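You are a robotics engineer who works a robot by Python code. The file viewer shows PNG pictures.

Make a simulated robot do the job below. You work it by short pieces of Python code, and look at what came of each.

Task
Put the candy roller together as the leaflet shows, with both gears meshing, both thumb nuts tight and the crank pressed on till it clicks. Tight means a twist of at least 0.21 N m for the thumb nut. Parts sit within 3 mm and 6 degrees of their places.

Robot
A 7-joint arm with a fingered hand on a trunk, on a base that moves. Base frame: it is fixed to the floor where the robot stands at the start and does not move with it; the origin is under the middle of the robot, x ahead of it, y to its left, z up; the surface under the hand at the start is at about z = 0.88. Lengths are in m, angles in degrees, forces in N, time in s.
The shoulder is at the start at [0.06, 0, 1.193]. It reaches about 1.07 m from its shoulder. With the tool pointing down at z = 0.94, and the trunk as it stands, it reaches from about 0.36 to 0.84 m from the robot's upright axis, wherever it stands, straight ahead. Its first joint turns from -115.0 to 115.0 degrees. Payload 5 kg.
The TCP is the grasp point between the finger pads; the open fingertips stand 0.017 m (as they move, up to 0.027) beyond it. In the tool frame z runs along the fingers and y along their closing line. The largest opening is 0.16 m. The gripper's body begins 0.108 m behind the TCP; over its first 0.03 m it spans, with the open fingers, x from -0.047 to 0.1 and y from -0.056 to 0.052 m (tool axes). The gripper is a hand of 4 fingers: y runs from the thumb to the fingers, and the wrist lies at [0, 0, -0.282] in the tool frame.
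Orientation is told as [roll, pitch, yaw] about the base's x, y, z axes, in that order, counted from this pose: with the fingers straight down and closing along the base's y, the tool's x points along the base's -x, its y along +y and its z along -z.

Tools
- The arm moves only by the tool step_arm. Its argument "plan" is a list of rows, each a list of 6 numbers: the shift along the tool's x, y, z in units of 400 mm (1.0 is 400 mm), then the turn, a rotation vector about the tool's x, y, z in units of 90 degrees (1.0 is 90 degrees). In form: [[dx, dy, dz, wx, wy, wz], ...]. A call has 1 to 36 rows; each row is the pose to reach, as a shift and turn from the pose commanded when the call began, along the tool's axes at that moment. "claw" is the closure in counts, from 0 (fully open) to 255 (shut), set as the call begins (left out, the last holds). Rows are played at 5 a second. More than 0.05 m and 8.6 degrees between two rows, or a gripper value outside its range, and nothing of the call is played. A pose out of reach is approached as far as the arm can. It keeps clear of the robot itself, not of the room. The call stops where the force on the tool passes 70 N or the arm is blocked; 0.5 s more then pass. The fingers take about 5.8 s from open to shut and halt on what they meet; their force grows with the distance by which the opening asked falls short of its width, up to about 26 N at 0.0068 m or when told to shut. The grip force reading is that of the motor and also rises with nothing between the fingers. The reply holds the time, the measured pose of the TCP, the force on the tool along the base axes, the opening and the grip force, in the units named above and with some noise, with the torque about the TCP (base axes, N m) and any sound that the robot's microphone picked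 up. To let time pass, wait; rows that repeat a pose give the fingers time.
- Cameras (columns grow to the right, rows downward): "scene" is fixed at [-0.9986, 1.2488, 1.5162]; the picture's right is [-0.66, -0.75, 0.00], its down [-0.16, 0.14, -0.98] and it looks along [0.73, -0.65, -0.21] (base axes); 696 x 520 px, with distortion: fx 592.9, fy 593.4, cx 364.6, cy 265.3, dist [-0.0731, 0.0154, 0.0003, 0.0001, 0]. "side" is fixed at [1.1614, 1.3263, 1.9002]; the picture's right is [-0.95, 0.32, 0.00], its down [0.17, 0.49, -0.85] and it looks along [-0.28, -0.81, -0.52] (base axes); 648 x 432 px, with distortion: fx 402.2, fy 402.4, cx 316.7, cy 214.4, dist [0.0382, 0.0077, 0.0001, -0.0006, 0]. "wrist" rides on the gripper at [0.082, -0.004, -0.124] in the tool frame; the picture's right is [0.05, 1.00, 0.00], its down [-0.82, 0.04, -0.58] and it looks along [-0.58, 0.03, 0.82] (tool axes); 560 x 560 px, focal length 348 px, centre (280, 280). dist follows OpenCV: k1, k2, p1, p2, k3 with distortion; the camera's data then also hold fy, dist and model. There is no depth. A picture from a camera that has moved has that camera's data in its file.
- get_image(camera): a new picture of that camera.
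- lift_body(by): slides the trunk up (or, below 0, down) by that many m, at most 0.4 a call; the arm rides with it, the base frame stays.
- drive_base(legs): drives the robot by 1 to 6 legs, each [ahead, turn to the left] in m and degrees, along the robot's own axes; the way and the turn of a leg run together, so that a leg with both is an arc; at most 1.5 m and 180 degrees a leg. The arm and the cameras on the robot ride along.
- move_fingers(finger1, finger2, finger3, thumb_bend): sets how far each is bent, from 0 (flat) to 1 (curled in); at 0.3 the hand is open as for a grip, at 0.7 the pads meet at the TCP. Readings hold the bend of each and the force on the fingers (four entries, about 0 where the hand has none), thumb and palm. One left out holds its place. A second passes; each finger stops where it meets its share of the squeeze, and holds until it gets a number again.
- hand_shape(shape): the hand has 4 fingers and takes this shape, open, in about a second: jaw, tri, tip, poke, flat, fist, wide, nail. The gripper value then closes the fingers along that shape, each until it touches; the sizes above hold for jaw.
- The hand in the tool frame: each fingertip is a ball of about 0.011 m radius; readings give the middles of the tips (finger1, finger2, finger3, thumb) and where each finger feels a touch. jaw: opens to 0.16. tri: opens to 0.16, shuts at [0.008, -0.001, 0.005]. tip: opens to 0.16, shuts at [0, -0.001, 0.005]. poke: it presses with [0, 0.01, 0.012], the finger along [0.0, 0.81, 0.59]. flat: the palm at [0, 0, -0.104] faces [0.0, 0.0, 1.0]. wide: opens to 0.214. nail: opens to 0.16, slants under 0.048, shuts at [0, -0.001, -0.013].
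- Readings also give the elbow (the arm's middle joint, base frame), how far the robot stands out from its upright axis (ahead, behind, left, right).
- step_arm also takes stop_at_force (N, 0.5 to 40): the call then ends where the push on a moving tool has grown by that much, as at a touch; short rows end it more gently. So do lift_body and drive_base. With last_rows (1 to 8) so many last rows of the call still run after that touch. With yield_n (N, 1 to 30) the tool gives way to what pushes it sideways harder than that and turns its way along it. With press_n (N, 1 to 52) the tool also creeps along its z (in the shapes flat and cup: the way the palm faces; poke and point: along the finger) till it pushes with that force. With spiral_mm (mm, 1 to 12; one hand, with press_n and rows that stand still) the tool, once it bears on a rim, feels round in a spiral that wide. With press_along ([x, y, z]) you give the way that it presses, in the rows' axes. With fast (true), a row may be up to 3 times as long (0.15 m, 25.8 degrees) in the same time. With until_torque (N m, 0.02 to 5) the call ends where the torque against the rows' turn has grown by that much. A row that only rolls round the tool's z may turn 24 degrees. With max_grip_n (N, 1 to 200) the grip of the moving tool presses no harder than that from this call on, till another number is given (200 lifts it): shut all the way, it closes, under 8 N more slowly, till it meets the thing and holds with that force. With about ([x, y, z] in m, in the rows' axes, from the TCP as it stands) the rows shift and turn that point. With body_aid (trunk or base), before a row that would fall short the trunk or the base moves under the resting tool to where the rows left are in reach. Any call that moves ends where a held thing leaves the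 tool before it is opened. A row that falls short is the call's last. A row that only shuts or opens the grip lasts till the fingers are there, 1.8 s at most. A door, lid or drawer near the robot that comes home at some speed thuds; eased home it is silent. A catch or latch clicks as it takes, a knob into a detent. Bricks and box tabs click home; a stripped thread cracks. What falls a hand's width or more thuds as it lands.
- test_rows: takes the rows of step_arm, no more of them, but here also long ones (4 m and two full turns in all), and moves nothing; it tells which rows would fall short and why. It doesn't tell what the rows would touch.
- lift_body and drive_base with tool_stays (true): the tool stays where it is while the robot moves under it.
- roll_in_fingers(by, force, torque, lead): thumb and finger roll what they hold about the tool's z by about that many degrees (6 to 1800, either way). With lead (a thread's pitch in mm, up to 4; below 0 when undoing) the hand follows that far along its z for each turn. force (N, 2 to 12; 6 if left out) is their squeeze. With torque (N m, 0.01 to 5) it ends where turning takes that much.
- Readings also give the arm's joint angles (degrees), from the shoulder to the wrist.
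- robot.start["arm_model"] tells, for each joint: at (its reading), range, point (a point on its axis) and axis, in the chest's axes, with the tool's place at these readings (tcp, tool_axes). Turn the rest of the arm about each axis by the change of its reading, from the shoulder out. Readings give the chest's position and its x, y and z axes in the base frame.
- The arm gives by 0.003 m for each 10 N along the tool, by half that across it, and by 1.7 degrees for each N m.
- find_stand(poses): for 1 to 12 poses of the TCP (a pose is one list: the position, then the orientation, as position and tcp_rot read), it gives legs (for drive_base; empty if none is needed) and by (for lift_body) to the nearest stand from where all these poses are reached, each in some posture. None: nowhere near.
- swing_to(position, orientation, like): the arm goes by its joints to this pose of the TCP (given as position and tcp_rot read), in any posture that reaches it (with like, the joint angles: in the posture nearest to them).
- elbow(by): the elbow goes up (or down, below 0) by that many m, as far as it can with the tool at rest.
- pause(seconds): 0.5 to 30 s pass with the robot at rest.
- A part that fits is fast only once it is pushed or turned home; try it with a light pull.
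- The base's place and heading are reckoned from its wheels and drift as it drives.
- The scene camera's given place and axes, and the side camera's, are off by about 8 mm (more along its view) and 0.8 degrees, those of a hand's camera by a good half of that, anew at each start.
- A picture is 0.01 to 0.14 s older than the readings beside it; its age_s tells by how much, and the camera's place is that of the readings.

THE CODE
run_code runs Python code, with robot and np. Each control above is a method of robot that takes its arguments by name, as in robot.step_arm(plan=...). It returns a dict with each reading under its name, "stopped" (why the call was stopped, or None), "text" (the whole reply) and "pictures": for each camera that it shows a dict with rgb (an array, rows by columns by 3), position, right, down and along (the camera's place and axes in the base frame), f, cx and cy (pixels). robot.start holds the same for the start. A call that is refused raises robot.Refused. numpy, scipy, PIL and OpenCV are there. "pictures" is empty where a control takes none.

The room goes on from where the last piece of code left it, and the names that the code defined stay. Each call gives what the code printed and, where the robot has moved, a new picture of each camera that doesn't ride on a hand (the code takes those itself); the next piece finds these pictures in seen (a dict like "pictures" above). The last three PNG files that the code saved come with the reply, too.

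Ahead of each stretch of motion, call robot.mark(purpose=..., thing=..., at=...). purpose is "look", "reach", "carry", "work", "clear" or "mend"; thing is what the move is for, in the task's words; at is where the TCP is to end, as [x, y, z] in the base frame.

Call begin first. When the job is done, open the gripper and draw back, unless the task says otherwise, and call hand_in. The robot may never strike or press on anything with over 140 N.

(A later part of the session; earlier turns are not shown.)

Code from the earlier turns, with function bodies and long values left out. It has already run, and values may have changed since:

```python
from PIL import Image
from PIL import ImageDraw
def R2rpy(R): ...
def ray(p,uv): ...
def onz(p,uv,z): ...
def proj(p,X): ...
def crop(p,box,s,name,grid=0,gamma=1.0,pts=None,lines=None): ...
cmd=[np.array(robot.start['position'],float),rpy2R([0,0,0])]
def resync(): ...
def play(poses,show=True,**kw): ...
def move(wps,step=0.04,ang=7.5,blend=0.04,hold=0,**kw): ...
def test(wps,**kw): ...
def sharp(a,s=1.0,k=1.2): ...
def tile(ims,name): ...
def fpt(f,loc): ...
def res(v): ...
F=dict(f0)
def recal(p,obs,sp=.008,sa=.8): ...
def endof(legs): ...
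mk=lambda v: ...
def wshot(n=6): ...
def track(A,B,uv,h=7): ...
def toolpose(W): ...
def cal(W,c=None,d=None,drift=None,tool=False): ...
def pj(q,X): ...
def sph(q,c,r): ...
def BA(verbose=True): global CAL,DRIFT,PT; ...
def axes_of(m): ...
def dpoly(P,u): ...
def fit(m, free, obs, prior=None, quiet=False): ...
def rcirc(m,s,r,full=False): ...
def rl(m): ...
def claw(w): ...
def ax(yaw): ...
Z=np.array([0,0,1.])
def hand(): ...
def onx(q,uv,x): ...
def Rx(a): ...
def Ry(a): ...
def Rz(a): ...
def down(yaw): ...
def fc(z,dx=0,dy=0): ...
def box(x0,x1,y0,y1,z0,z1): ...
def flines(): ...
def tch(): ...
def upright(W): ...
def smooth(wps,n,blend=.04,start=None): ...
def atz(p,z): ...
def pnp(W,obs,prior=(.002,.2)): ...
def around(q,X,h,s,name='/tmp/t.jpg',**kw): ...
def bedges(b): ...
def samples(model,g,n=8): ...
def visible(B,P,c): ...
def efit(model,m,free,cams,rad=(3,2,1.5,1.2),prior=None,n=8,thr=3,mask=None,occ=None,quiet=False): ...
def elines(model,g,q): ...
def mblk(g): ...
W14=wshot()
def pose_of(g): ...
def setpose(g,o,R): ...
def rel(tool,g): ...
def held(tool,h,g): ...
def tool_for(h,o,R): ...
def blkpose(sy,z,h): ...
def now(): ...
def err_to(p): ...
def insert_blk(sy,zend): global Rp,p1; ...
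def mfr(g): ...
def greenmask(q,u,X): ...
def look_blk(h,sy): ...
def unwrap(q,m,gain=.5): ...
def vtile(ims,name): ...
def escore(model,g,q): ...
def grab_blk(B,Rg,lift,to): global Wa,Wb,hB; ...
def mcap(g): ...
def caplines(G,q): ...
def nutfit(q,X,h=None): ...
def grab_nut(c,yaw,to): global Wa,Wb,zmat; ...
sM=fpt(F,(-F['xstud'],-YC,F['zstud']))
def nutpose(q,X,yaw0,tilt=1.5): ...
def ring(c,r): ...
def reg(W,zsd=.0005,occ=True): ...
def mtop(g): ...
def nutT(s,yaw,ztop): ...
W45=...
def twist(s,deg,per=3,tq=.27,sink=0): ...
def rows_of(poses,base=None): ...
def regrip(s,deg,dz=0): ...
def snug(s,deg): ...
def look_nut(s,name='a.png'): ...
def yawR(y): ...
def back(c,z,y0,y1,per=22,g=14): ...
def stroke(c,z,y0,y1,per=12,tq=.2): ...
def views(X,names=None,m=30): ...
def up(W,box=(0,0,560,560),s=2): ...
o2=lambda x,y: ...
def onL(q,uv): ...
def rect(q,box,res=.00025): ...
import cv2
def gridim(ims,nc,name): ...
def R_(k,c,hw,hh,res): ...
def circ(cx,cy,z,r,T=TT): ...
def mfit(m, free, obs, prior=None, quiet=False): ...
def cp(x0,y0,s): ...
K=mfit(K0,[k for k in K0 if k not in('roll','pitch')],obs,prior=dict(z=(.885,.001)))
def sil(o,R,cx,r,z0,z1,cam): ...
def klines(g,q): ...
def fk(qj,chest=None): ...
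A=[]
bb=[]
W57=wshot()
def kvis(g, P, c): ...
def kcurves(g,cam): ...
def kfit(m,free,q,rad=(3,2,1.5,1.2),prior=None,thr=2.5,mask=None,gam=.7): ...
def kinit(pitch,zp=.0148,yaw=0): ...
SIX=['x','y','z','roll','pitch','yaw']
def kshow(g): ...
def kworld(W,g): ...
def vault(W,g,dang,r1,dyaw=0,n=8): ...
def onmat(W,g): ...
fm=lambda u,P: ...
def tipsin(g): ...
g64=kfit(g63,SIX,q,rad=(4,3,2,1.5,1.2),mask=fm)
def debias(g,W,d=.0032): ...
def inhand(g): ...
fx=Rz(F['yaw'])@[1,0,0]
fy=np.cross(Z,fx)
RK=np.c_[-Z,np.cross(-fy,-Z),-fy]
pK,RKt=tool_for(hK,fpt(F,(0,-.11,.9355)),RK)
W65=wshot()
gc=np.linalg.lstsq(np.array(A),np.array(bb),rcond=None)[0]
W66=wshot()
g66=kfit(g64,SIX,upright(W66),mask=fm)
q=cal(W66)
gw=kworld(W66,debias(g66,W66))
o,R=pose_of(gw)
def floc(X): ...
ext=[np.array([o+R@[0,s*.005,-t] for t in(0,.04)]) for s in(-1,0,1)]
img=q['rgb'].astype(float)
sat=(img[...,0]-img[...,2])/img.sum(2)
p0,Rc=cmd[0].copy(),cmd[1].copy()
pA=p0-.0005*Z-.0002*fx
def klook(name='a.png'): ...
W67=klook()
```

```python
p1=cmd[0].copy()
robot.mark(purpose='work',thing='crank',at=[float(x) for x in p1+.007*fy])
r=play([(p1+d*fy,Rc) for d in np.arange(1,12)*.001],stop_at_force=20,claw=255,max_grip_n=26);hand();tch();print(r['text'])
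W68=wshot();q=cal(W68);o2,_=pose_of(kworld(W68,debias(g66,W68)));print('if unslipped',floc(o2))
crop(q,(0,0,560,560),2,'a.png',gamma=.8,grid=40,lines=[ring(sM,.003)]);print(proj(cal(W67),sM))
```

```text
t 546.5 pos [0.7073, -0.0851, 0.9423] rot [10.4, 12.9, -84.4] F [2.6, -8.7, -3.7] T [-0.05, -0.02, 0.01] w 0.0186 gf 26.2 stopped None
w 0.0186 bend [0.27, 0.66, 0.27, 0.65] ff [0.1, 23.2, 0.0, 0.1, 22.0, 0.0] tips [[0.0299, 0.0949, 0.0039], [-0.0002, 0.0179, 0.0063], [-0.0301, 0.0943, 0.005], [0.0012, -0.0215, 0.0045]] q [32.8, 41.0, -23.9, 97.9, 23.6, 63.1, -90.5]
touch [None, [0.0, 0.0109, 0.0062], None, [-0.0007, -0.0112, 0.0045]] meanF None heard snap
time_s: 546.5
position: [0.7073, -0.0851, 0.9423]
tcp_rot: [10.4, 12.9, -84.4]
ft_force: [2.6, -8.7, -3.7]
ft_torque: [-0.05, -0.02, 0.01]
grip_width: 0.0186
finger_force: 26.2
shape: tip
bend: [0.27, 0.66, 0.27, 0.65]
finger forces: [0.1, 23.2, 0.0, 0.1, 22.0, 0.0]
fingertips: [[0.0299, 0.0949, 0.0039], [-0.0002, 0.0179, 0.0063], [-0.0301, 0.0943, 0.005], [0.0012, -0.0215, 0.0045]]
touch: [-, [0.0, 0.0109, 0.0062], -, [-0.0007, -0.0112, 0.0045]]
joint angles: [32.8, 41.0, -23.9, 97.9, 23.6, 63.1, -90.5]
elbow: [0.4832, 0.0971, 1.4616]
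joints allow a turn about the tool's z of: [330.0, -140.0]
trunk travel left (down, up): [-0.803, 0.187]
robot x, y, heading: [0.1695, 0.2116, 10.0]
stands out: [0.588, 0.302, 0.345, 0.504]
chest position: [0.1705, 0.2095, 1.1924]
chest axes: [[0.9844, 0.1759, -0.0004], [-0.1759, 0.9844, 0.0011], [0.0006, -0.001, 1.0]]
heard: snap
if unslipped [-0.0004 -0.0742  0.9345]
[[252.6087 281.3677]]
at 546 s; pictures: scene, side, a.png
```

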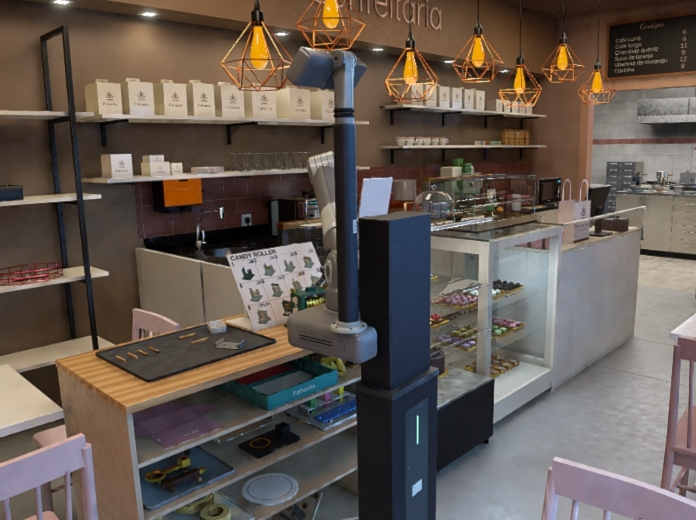

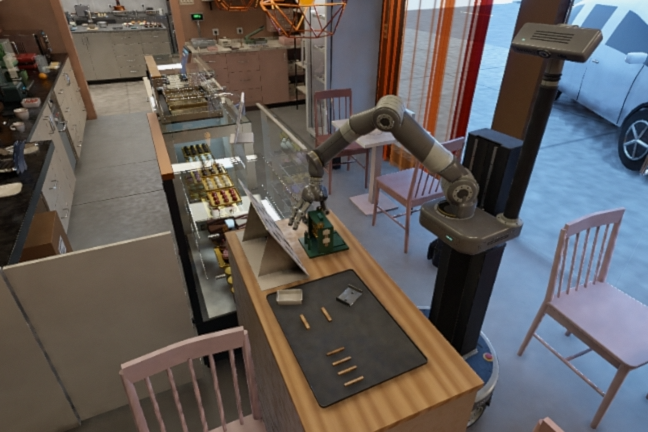

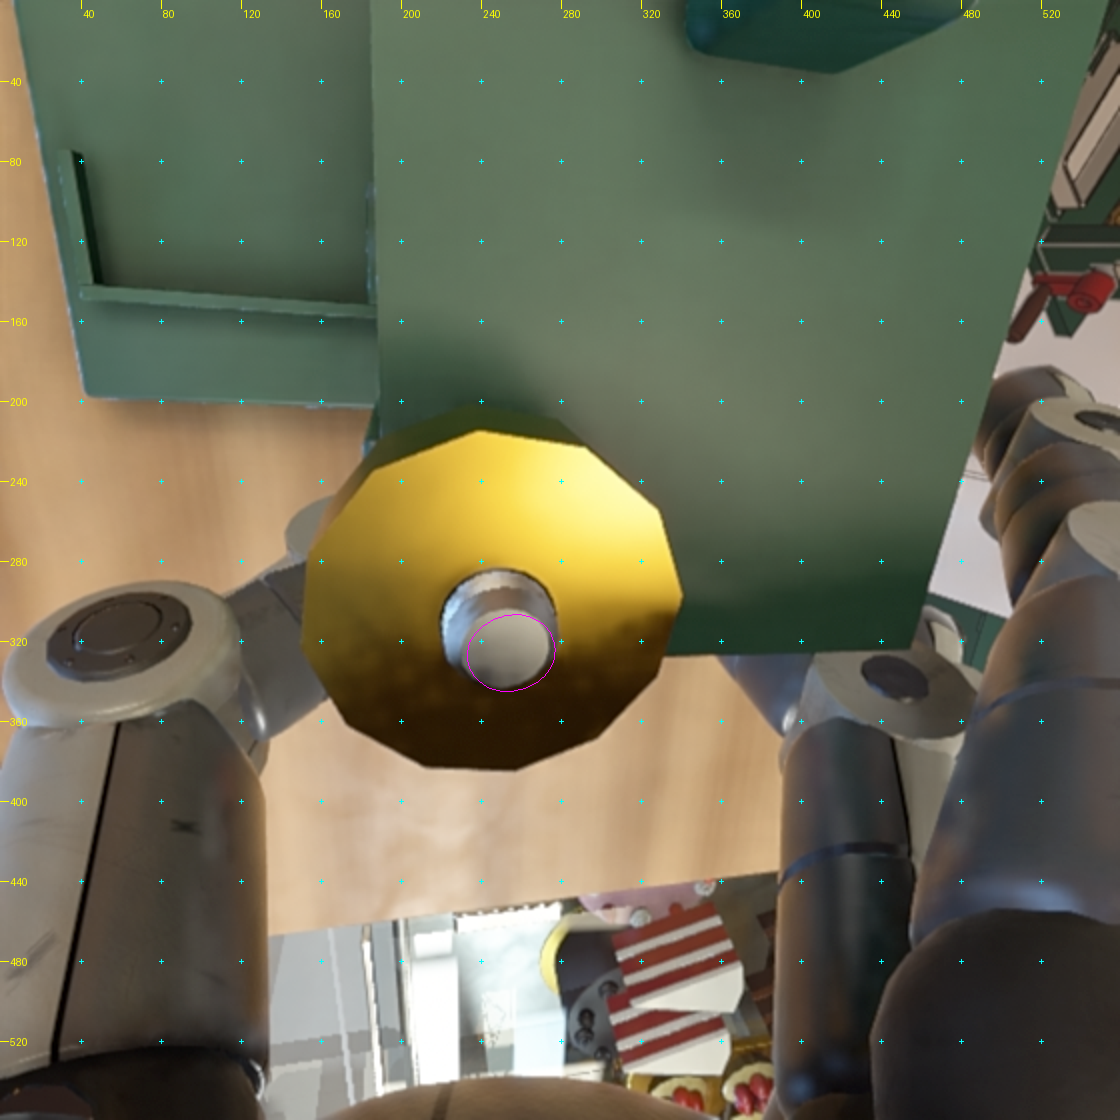

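```python
print(cmd[0]-p1)
p2=cmd[0].copy();Rc=cmd[1].copy()
robot.mark(purpose='work',thing='crank',at=[float(x) for x in p1+.002*fy])
D_=(p2-p1)@fy-.002
r=play([(p2-d*fy,Rc) for d in np.linspace(0,D_,7)[1:]]+[(p2-D_*fy,Rc)]*2,stop_at_force=15);hand();tch()
W69=wshot();q=cal(W69);o2,_=pose_of(kworld(W69,debias(g66,W69)));print('if unslipped',floc(o2))
```

```text
[-0.0004  0.011   0.    ]
t 548.2 pos [0.7078, -0.0868, 0.9416] rot [10.3, 13.4, -84.3] F [-0.6, 5.3, -1.4] T [0.03, -0.02, 0.04] w 0.0186 gf 26.5 stopped None

w 0.0186 bend [0.27, 0.67, 0.27, 0.65] ff [0.0, 21.8, 0.1, 0.1, 24.5, 0.0] tips [[0.0299, 0.0949, 0.0039], [-0.0001, 0.0177, 0.0054], [-0.0301, 0.0943, 0.005], [0.0012, -0.0215, 0.0045]] q [33.4, 41.7, -23.7, 96.9, 23.1, 64.2, -90.9]
touch [None, [-0.0003, 0.0107, 0.0071], None, [-0.0008, -0.0112, 0.0047]] meanF [-1.22, 5.6, -1.78] heard None
if unslipped [ 0.0002 -0.0747  0.9346]
at 548 s; pictures: scene, side
```

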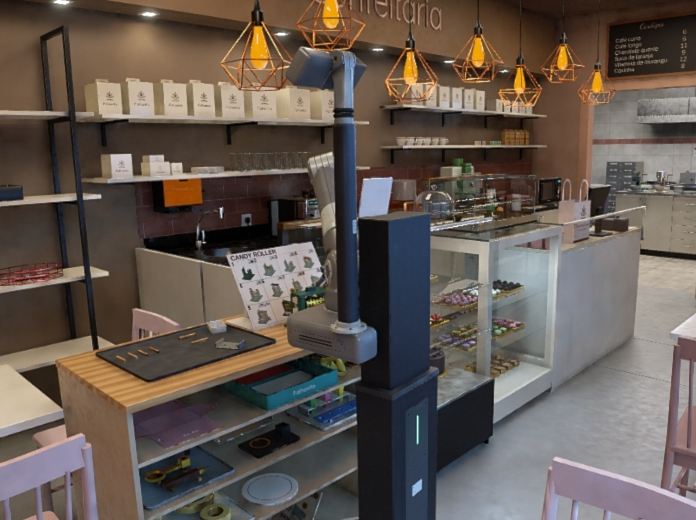

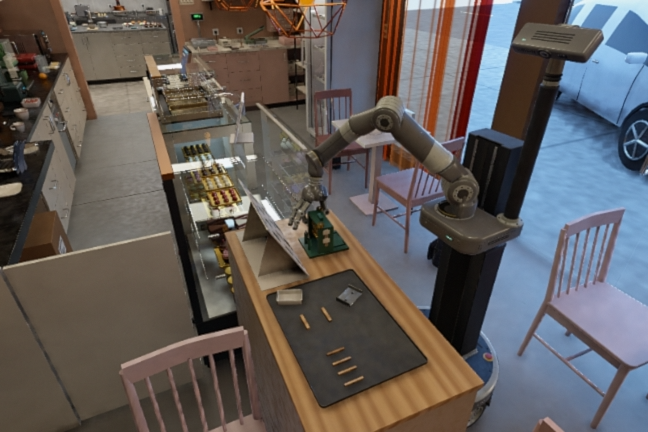

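```python
Ws={k:v for k,v in globals().items() if k[0]=='W' and k[1:].isdigit()}
Xt=np.array([.91,.272,.895]);Xh=np.array([.712,.34,.89]);Xg=fpt(F,(-.067,0,.897))
def sheet(X,name,rad=.065,m=0,n=18):
    ims=[]
    for k,u,d,_ in sorted(views(X,m=m),key=lambda v:v[2])[:n]:
        q=cal(Ws[k]);h=int(rad*348/((X-q['position'])@q['along']));im=around(q,X,h,2,grid=None,gamma=.8).resize((300,300));ImageDraw.Draw(im).text((3,3),k+' %.2f'%d,fill=(255,255,0));ims.append(im)
    gridim(ims,6,name)
sheet(Xt,'a.png');sheet(Xh,'b.png');sheet(Xg,'c.png',n=30,m=30)
```

```text
at 548 s; pictures: a.png, b.png, c.png
```

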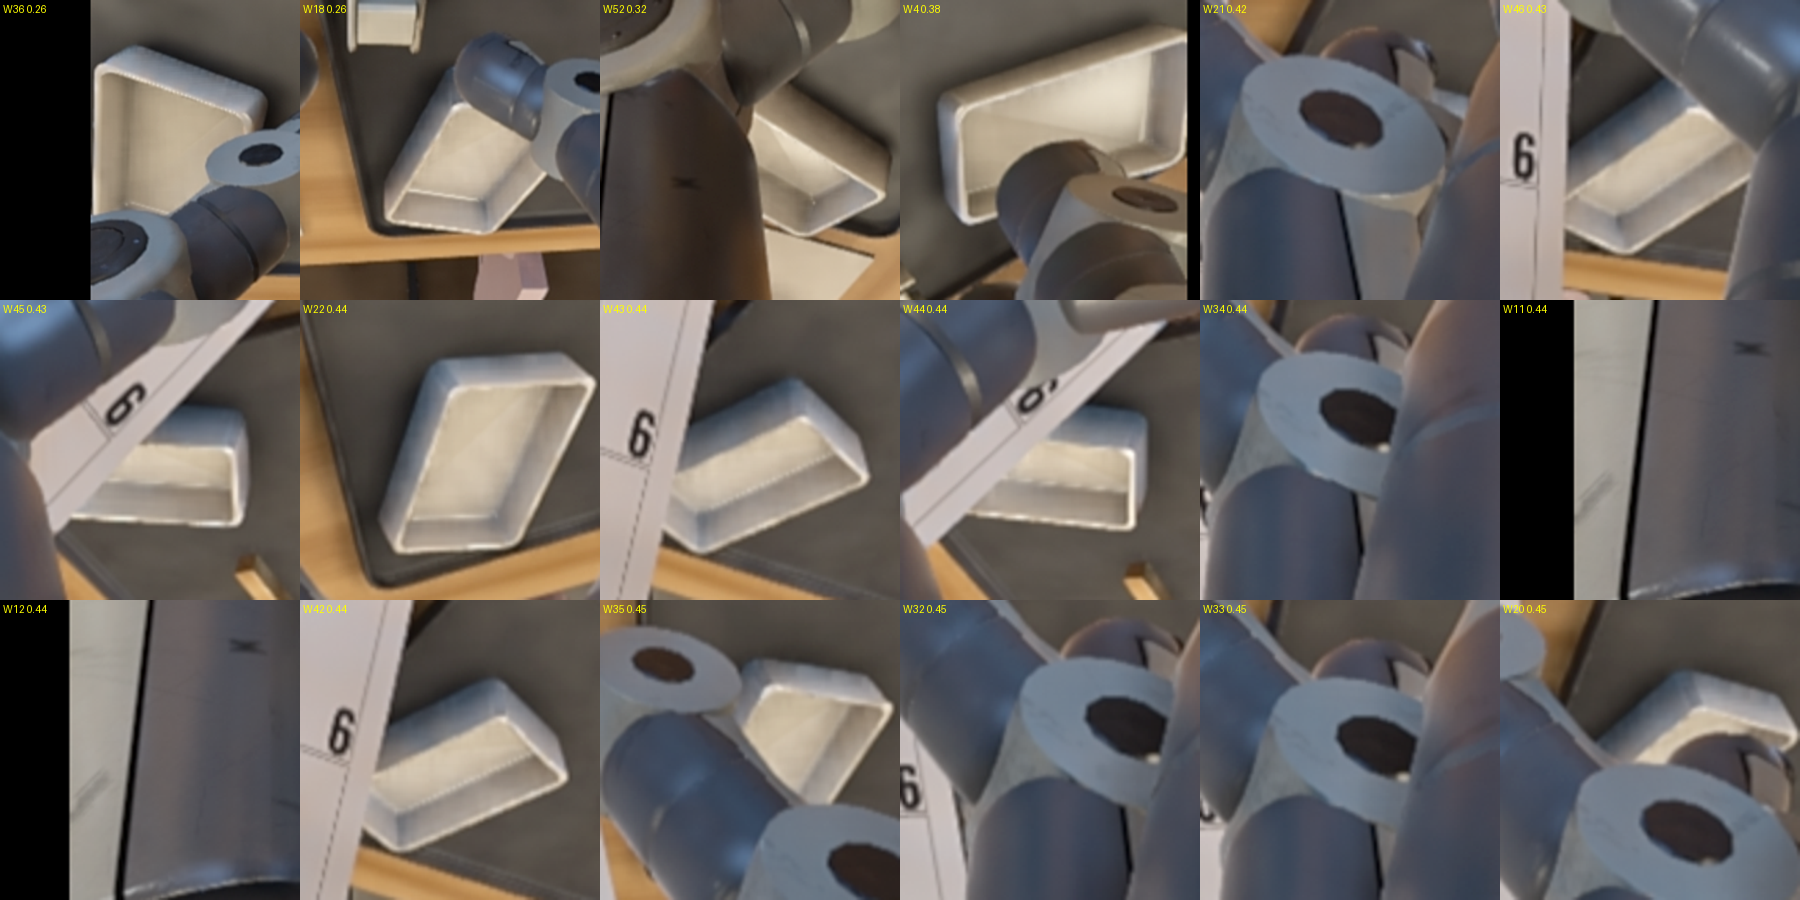

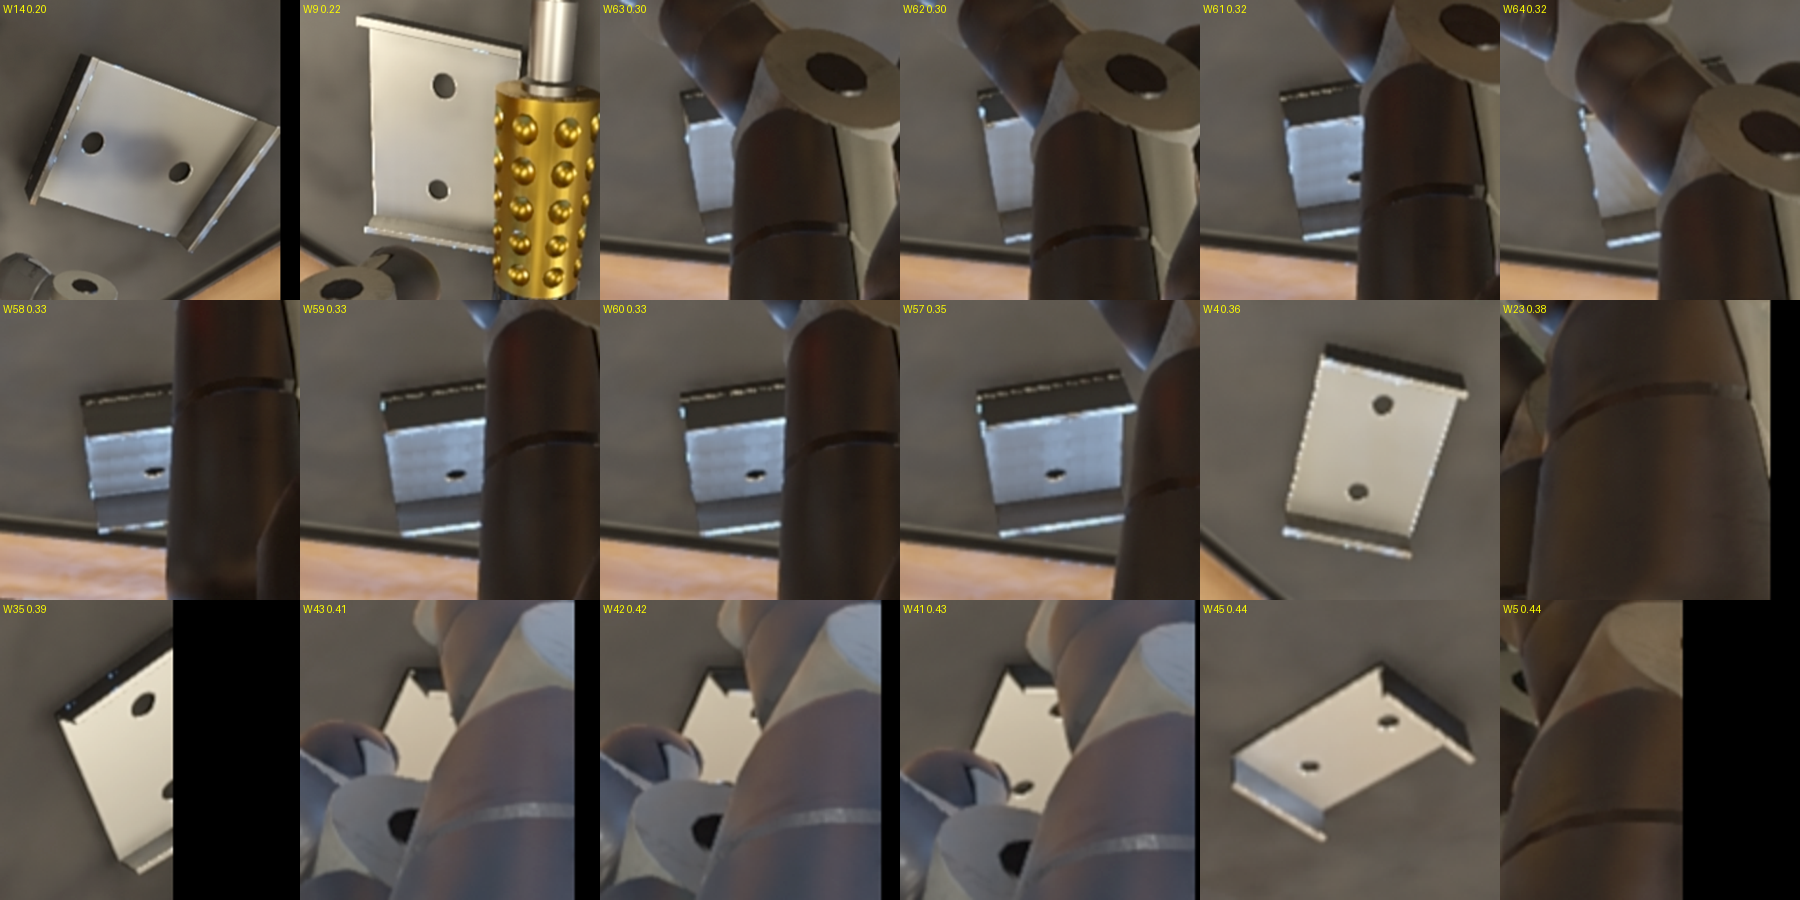

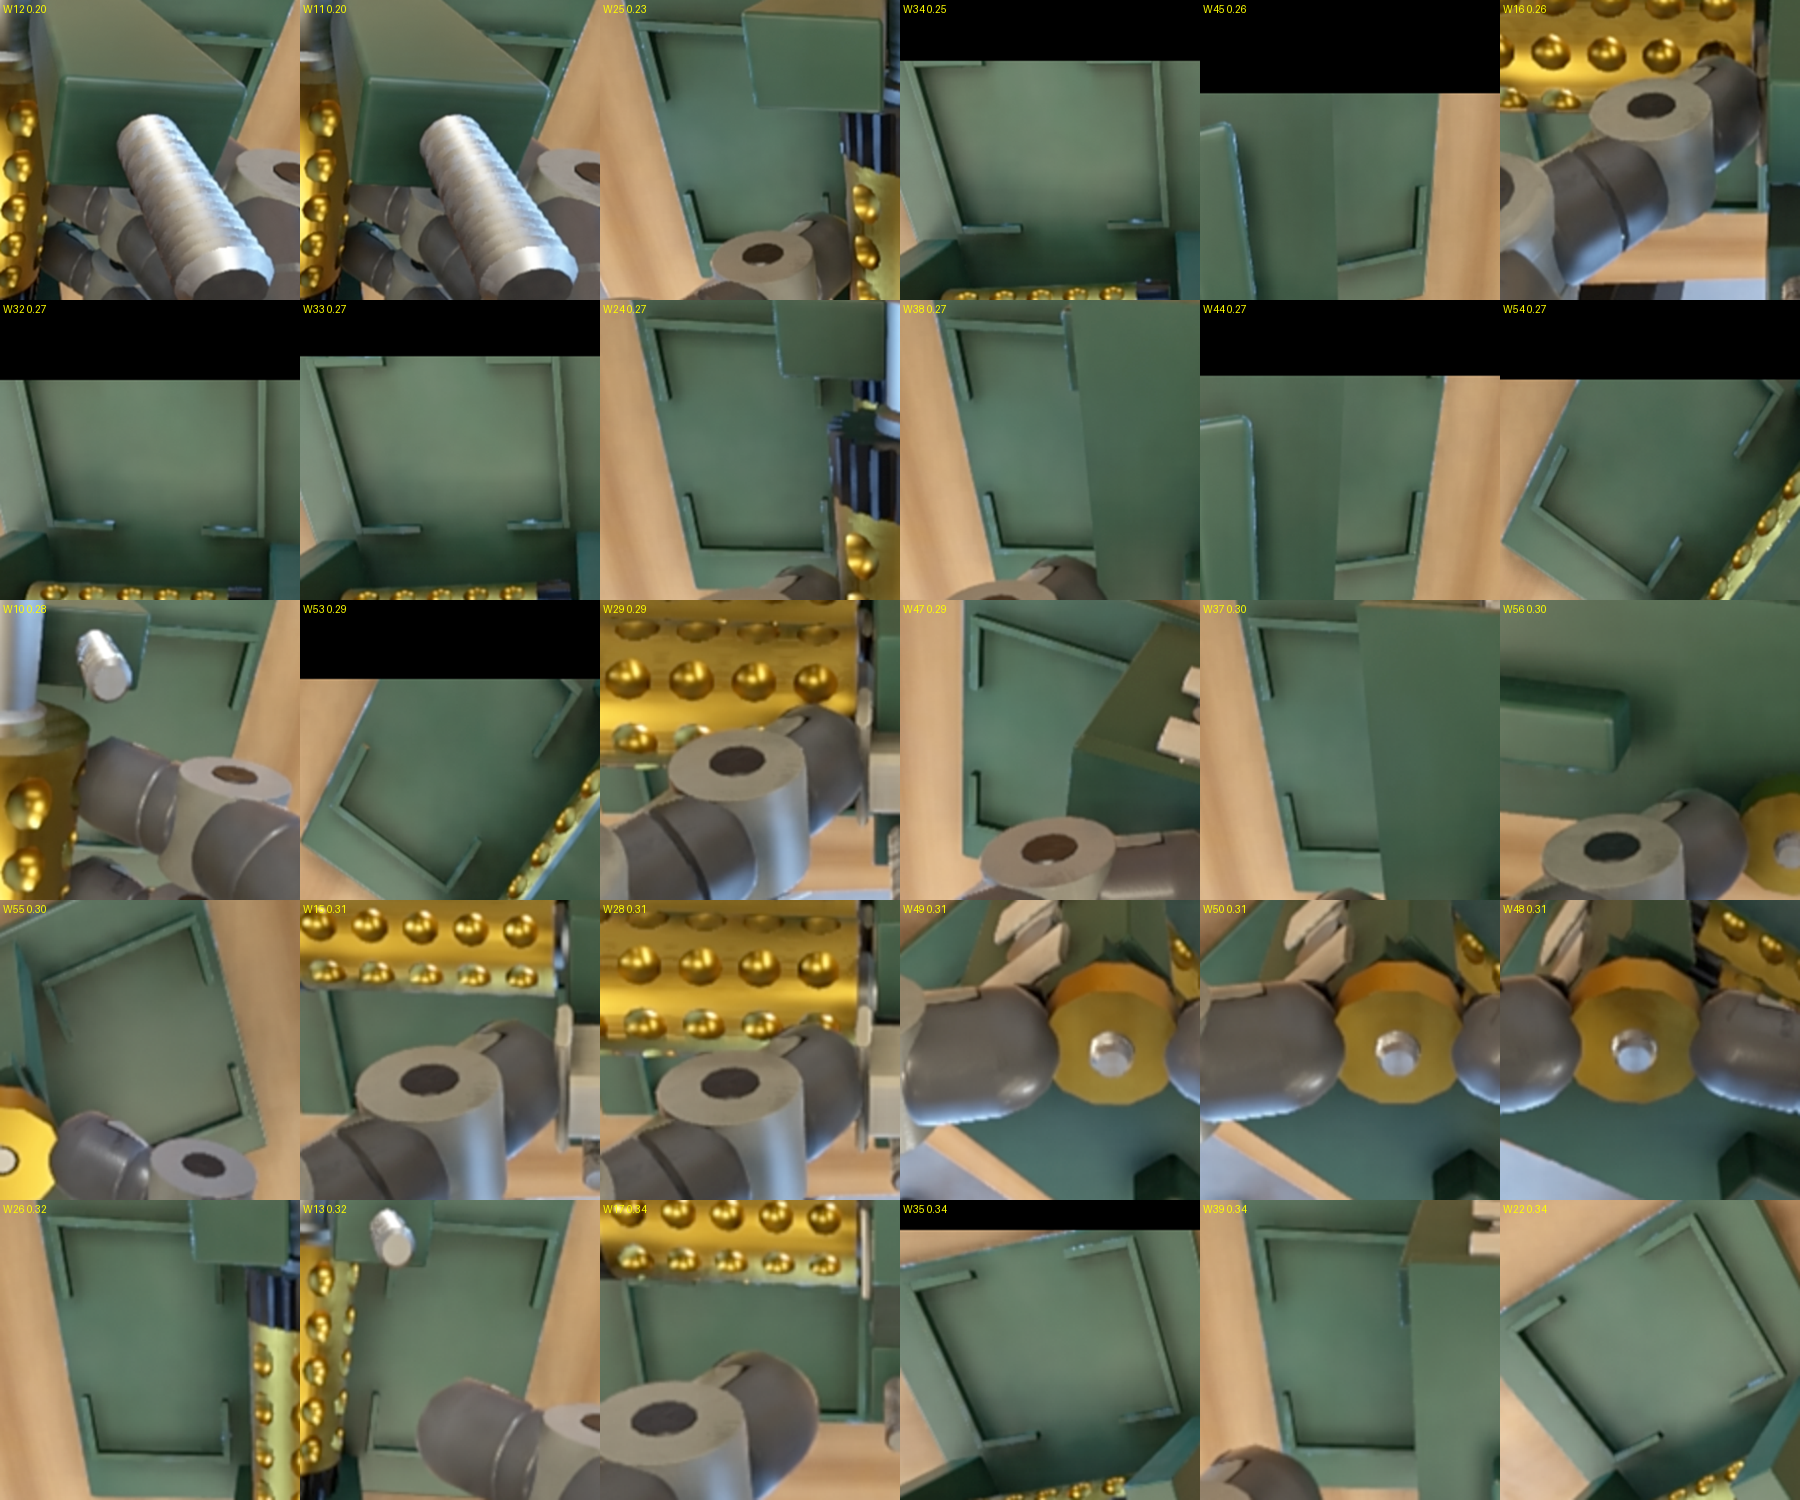

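```python
def topview(q,c,h,z,res=.0002,yaw=0):
    us=np.arange(-h,h,res);U,V=np.meshgrid(us,us);Rr=Rz(yaw)
    X=np.array([c[0],c[1],z])+(-V.reshape(-1,1))*Rr[:,0]+(-U.reshape(-1,1))*Rr[:,1]
    P=pj(q,X).reshape(*U.shape,2).astype(np.float32);im=Image.fromarray(cv2.remap(q['rgb'],P[...,0],P[...,1],cv2.INTER_CUBIC));d=ImageDraw.Draw(im)
    for a in np.arange(-.1,.1001,.01):
        for b in np.arange(-.1,.1001,.01):
            x,y=(a+h)/res,(b+h)/res;d.point([(x,y),(x+1,y),(x-1,y),(x,y+1),(x,y-1)],fill=(255,0,255) if abs(a)+abs(b)>1e-6 else (255,255,0))
    return im
tile([topview(cal(Ws[k]),fpt(F,(-.07,0,0)),.06,.898,yaw=F['yaw']) for k in('W33','W35','W26')],'a.png')
tile([topview(cal(Ws[k]),(.91,.275),.06,.906) for k in('W22','W18','W52')],'b.png')
tile([topview(cal(Ws[k]),(.712,.342),.06,.888,yaw=123) for k in('W14','W45','W57')],'c.png')
```

```text
at 548 s; pictures: a.png, b.png, c.png
```

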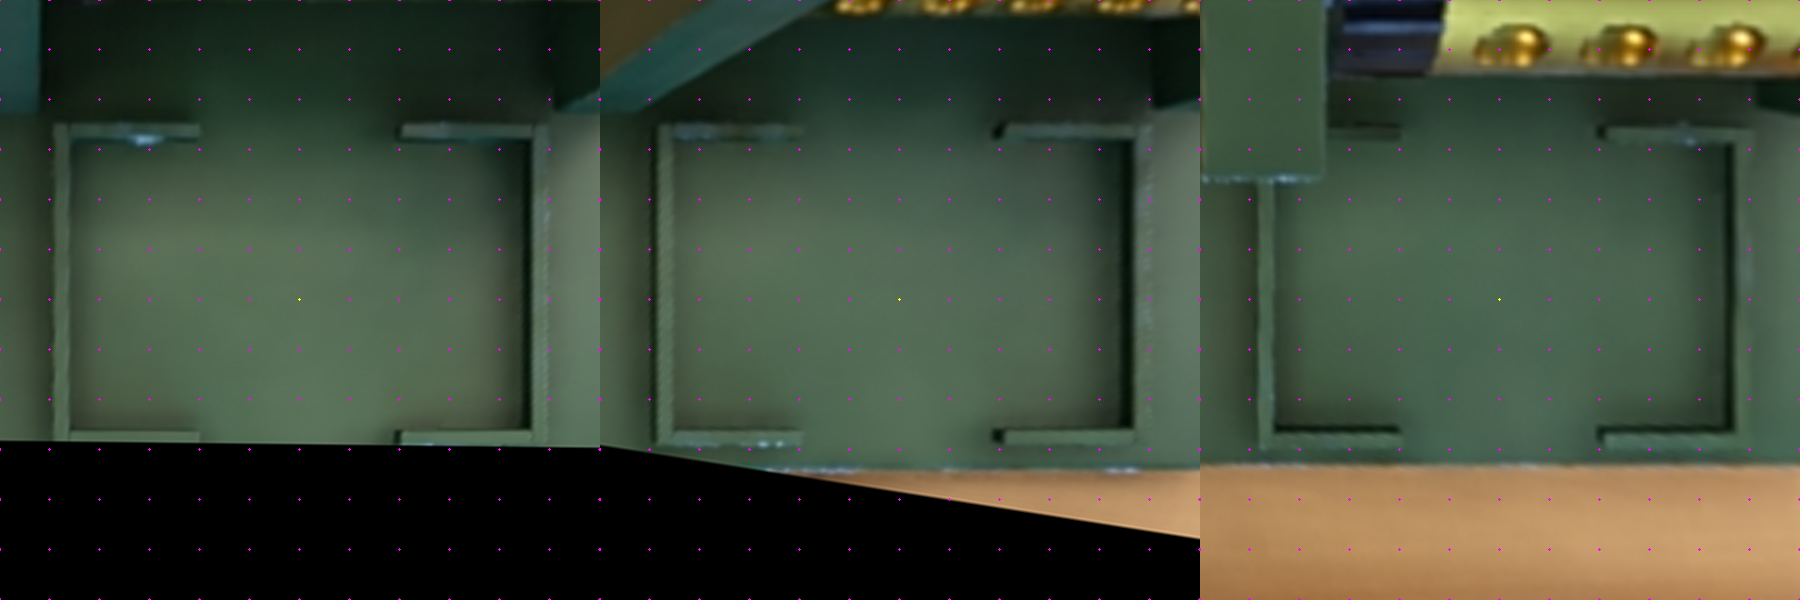

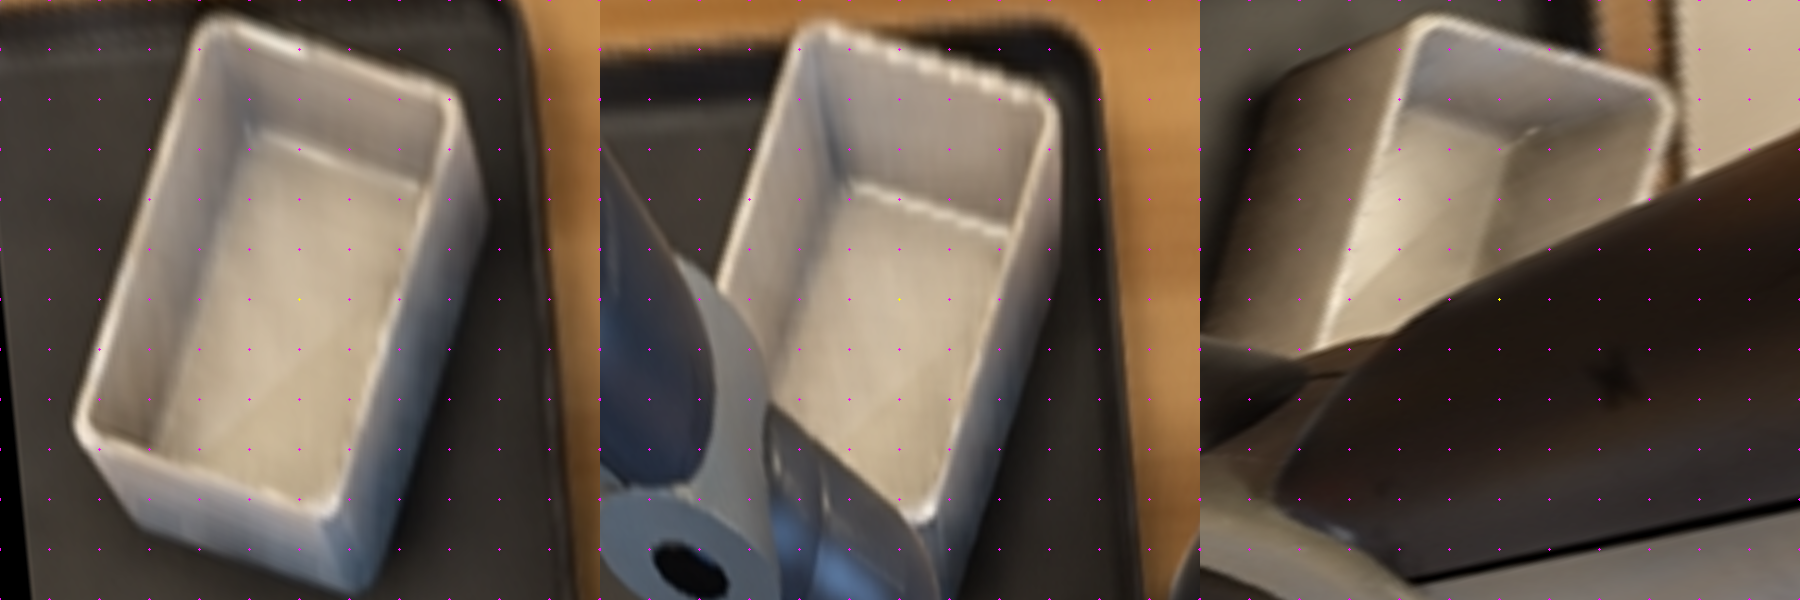

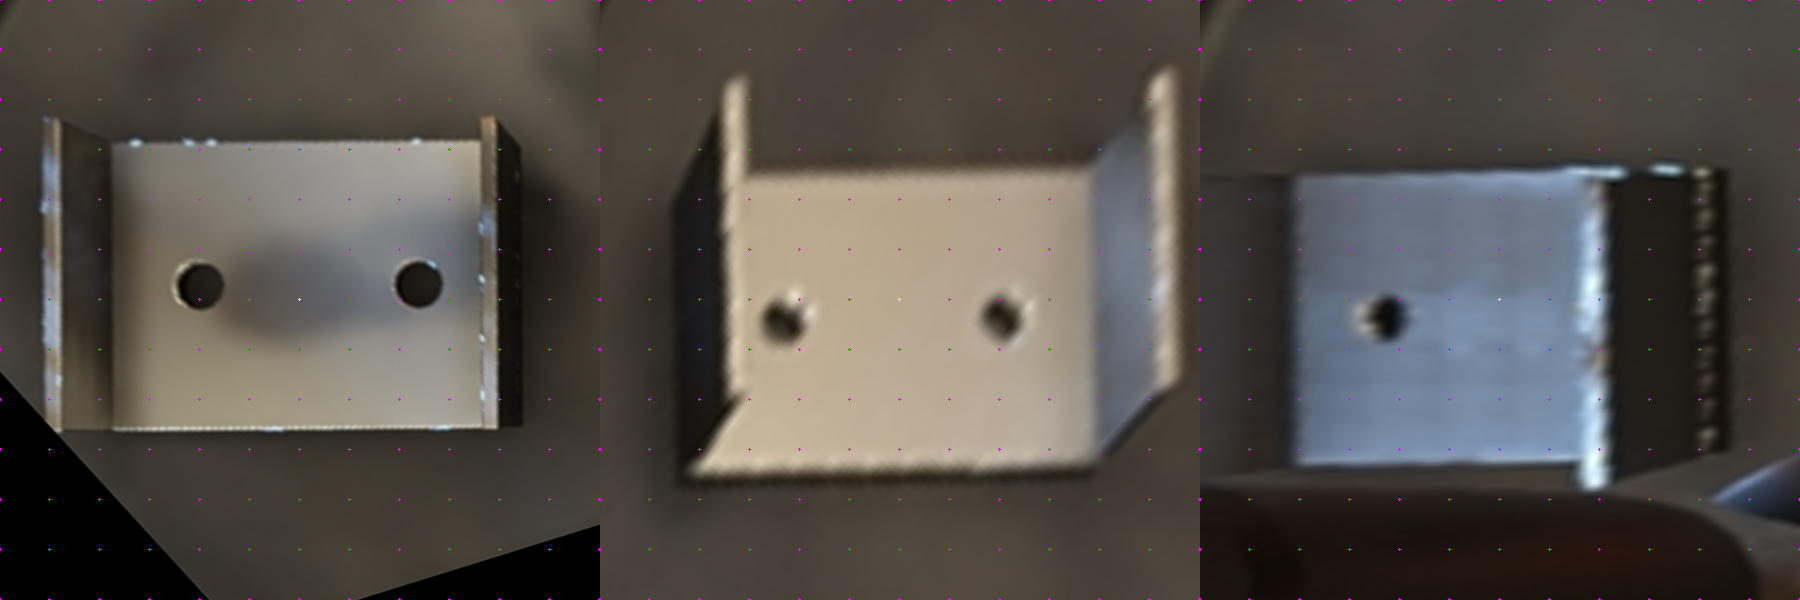

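```python
def mgd(g):
    a,b,t,h,gy=g['a'],g['b'],g['t'],g['h'],g['gy'];B=[]
    for s in(-1,1):
        B.append((-a-t,a+t,s*b,s*(b+t),0,h))
        for u in(-1,1): B.append((u*a,u*(a+t),s*gy,s*(b+t*.9),0,h*.999))
    return B
c=fpt(F,(-.0672,0,.8943));G0=dict(x=c[0],y=c[1],z=c[2],yaw=float(F['yaw']),a=.029,b=.046,t=.003,h=.004,gy=.02)
GD=efit(mgd,G0,['x','y','yaw','a','b','t','h'],[cal(Ws[k]) for k in('W33','W35','W22','W34','W54','W3')],rad=(1.5,1.2,1.2));print(floc([GD['x'],GD['y'],0]))
def mch(g):
    a,b,t,h,tw=g['a'],g['b'],g['t'],g['h'],g['tw']
    return [(-a,a,-b+tw,b-tw,0,t),(-a,a,b-tw,b,0,h),(-a,a,-b,-b+tw,0,h)]
c=np.array([.712,.342,0])+Rz(123)@[.003,-.0017,0]
C0=dict(x=c[0],y=c[1],z=.885,yaw=123.3,a=.0285,b=.042,t=.003,h=.018,tw=.003)
CH=efit(mch,C0,['x','y','yaw','a','b','h','tw'],[cal(W14)],rad=(4,3,2,1.5))
c=np.array([.712,.342,0])+Rz(123)@[-.004,.0013,0]
CH1=efit(mch,dict(CH,x=c[0],y=c[1],yaw=124.5),['x','y','yaw'],[cal(W45),cal(W57)],rad=(2,1.5,1.2))
tile([around(cal(Ws[k]),Xh,h,s,lines=elines(mch,g,cal(Ws[k])),grid=None) for k,h,s,g in(('W14',130,3,CH),('W57',78,5,CH1))],'a.png')
def mtr(g):
    a,b,t,h=g['a'],g['b'],g['t'],g['h']
    return [(-a,-a+t,-b,b,0,h),(a-t,a,-b,b,0,h),(-a,a,-b,-b+t,0,h),(-a,a,b-t,b,0,h)]
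T0=dict(x=.915,y=.279,z=.885,yaw=-108.5,a=.028,b=.045,t=.0025,h=.024)
TR=efit(mtr,T0,['x','y','yaw','a','b','h'],[cal(Ws[k]) for k in('W22','W18','W36','W35','W4')],rad=(3,2,1.5,1.2))
TR1=efit(mtr,dict(TR,x=TR['x']+.002,y=TR['y']-.004,yaw=TR['yaw']+1),['x','y','yaw'],[cal(Ws[k]) for k in('W52','W42','W44')],rad=(3,2,1.5,1.2))
tile([around(cal(Ws[k]),Xt,h,s,lines=elines(mtr,g,cal(Ws[k])),grid=None) for k,h,s,g in(('W22',60,5,TR),('W36',100,3,TR),('W52',75,4,TR1))],'b.png')
tile([topview(cal(Ws[k]),(.94,.275),.06,.891) for k in('W22','W18','W42')],'c.png')
```

```text
x=0.6394 y=0.0001 yaw=1.8618 a=0.0291 b=0.0462 t=0.0027 h=0.0056 | n 1320 med 0.25
[-0.0669  0.0001  0.    ]
x=0.7116 y=0.3454 yaw=123.3731 a=0.0288 b=0.0419 h=0.0165 tw=0.0029 | n 156 med 0.28
x=0.7129 y=0.3383 yaw=123.3051 | n 285 med 0.31
x=0.9156 y=0.2801 yaw=-108.0030 a=0.0270 b=0.0444 h=0.0225 | n 419 med 0.44
x=0.9186 y=0.2749 yaw=-107.8941 | n 321 med 0.32
at 548 s; pictures: a.png, b.png, c.png
```

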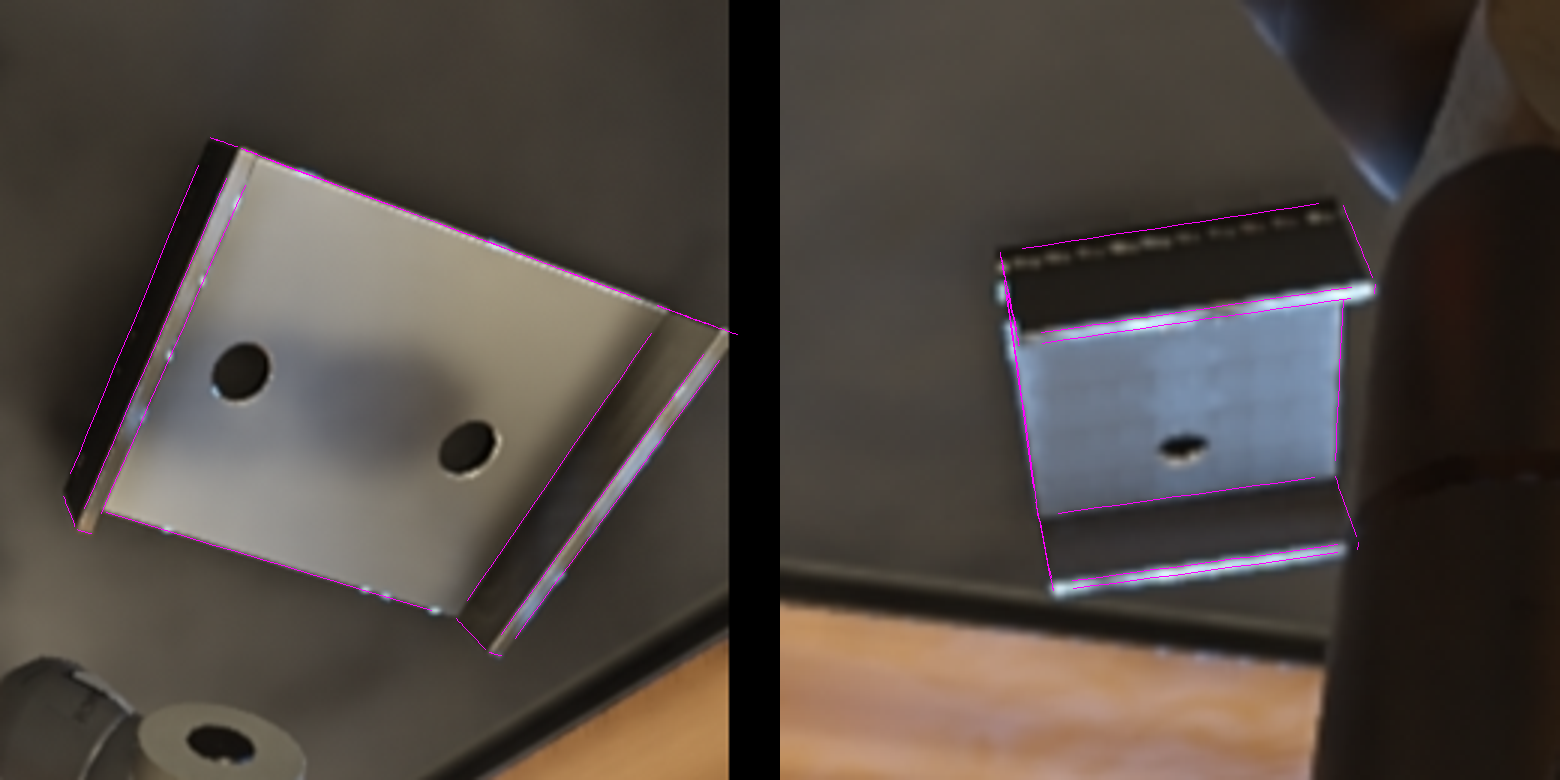

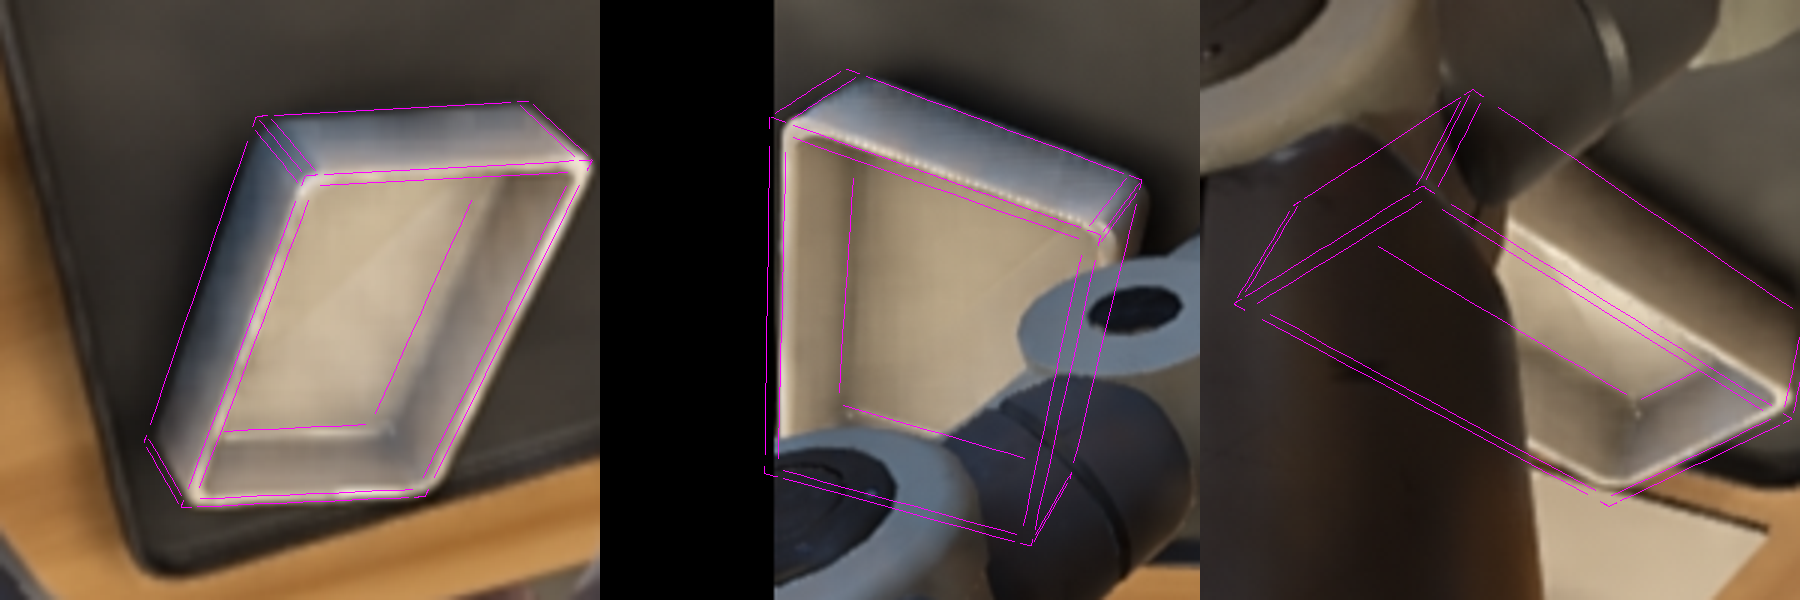

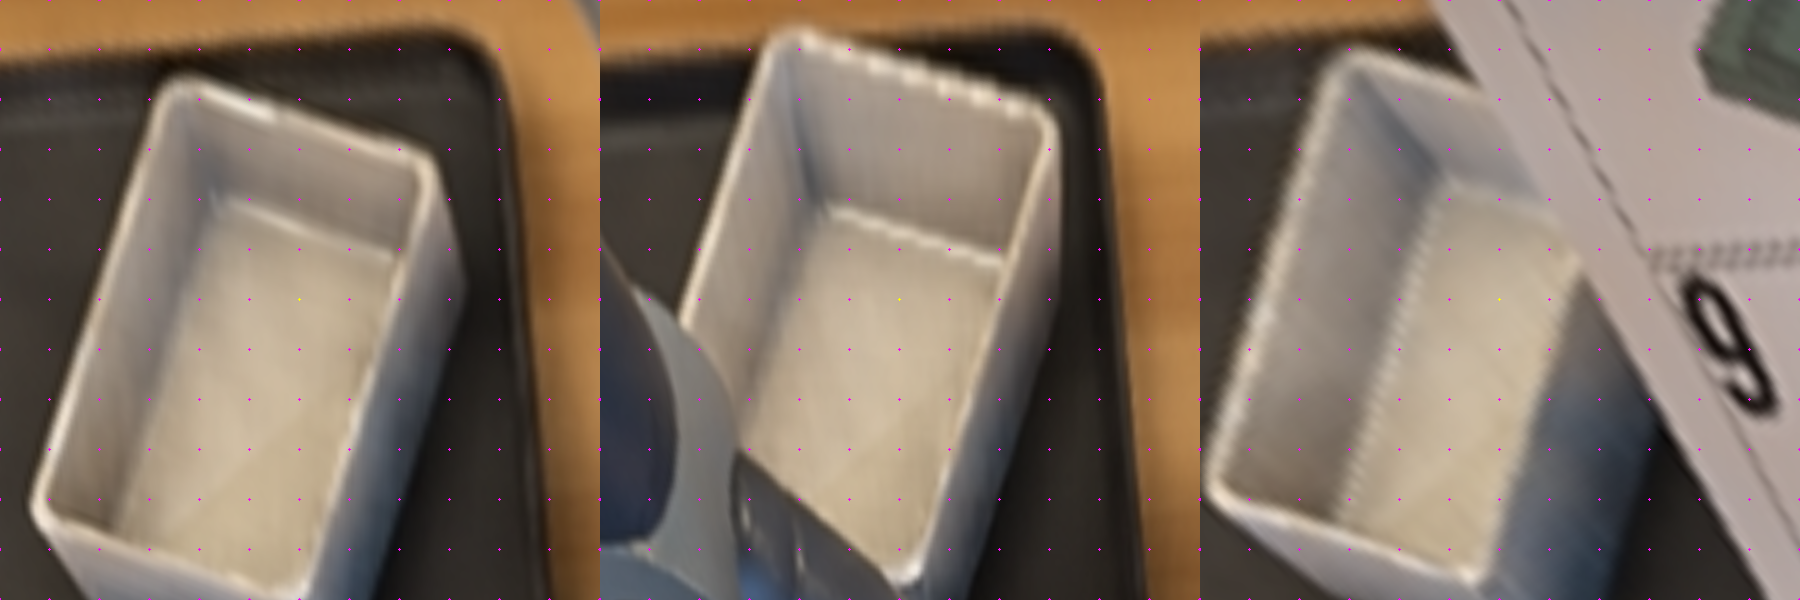

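```python
p0,Rc=cmd[0].copy(),cmd[1].copy()
pU=np.array([.703,-.122,1.075])
robot.mark(purpose='clear',thing='crank',at=[float(x) for x in pU])
ps=[(p0+.002*fy,Rc)]*3+smooth([(p0+.03*Z-.008*fy,Rc),(pU,Rc)],10,start=(p0+.002*fy,Rc))
r=play(ps,claw=claw(.106));hand();tch()
W70=wshot();q=cal(W70);cmd[0],cmd[1]=q['tool'][0].copy(),q['tool'][1].copy()
gF=setpose(K,fpt(F,(-.0005,-.0745,.9352)),RK@Ry(-.5))
tile([around(q,fpt(F,(0,-.095,.925)),65,6,lines=l,grid=None) for l in(None,klines(gF,q))],'a.png')
```

```text
t 551.3 pos [0.7038, -0.1249, 1.0763] rot [10.3, 13.2, -84.4] F [-0.7, 1.0, 0.3] T [0.03, -0.02, -0.04] w 0.1057 gf 0.1 stopped None
w 0.1057 bend [0.02, 0.44, 0.01, 0.44] ff [0.1, 0.0, 0.1, 0.0, 0.1, 0.0] tips [[0.0303, 0.1239, -0.0149], [0.0, 0.0636, 0.0072], [-0.0303, 0.1251, -0.015], [-0.0001, -0.0652, 0.0042]] q [34.4, 33.9, -27.7, 88.0, 9.6, 82.8, -90.8]
touch None meanF None heard None
at 551 s; pictures: scene, side, a.png
```

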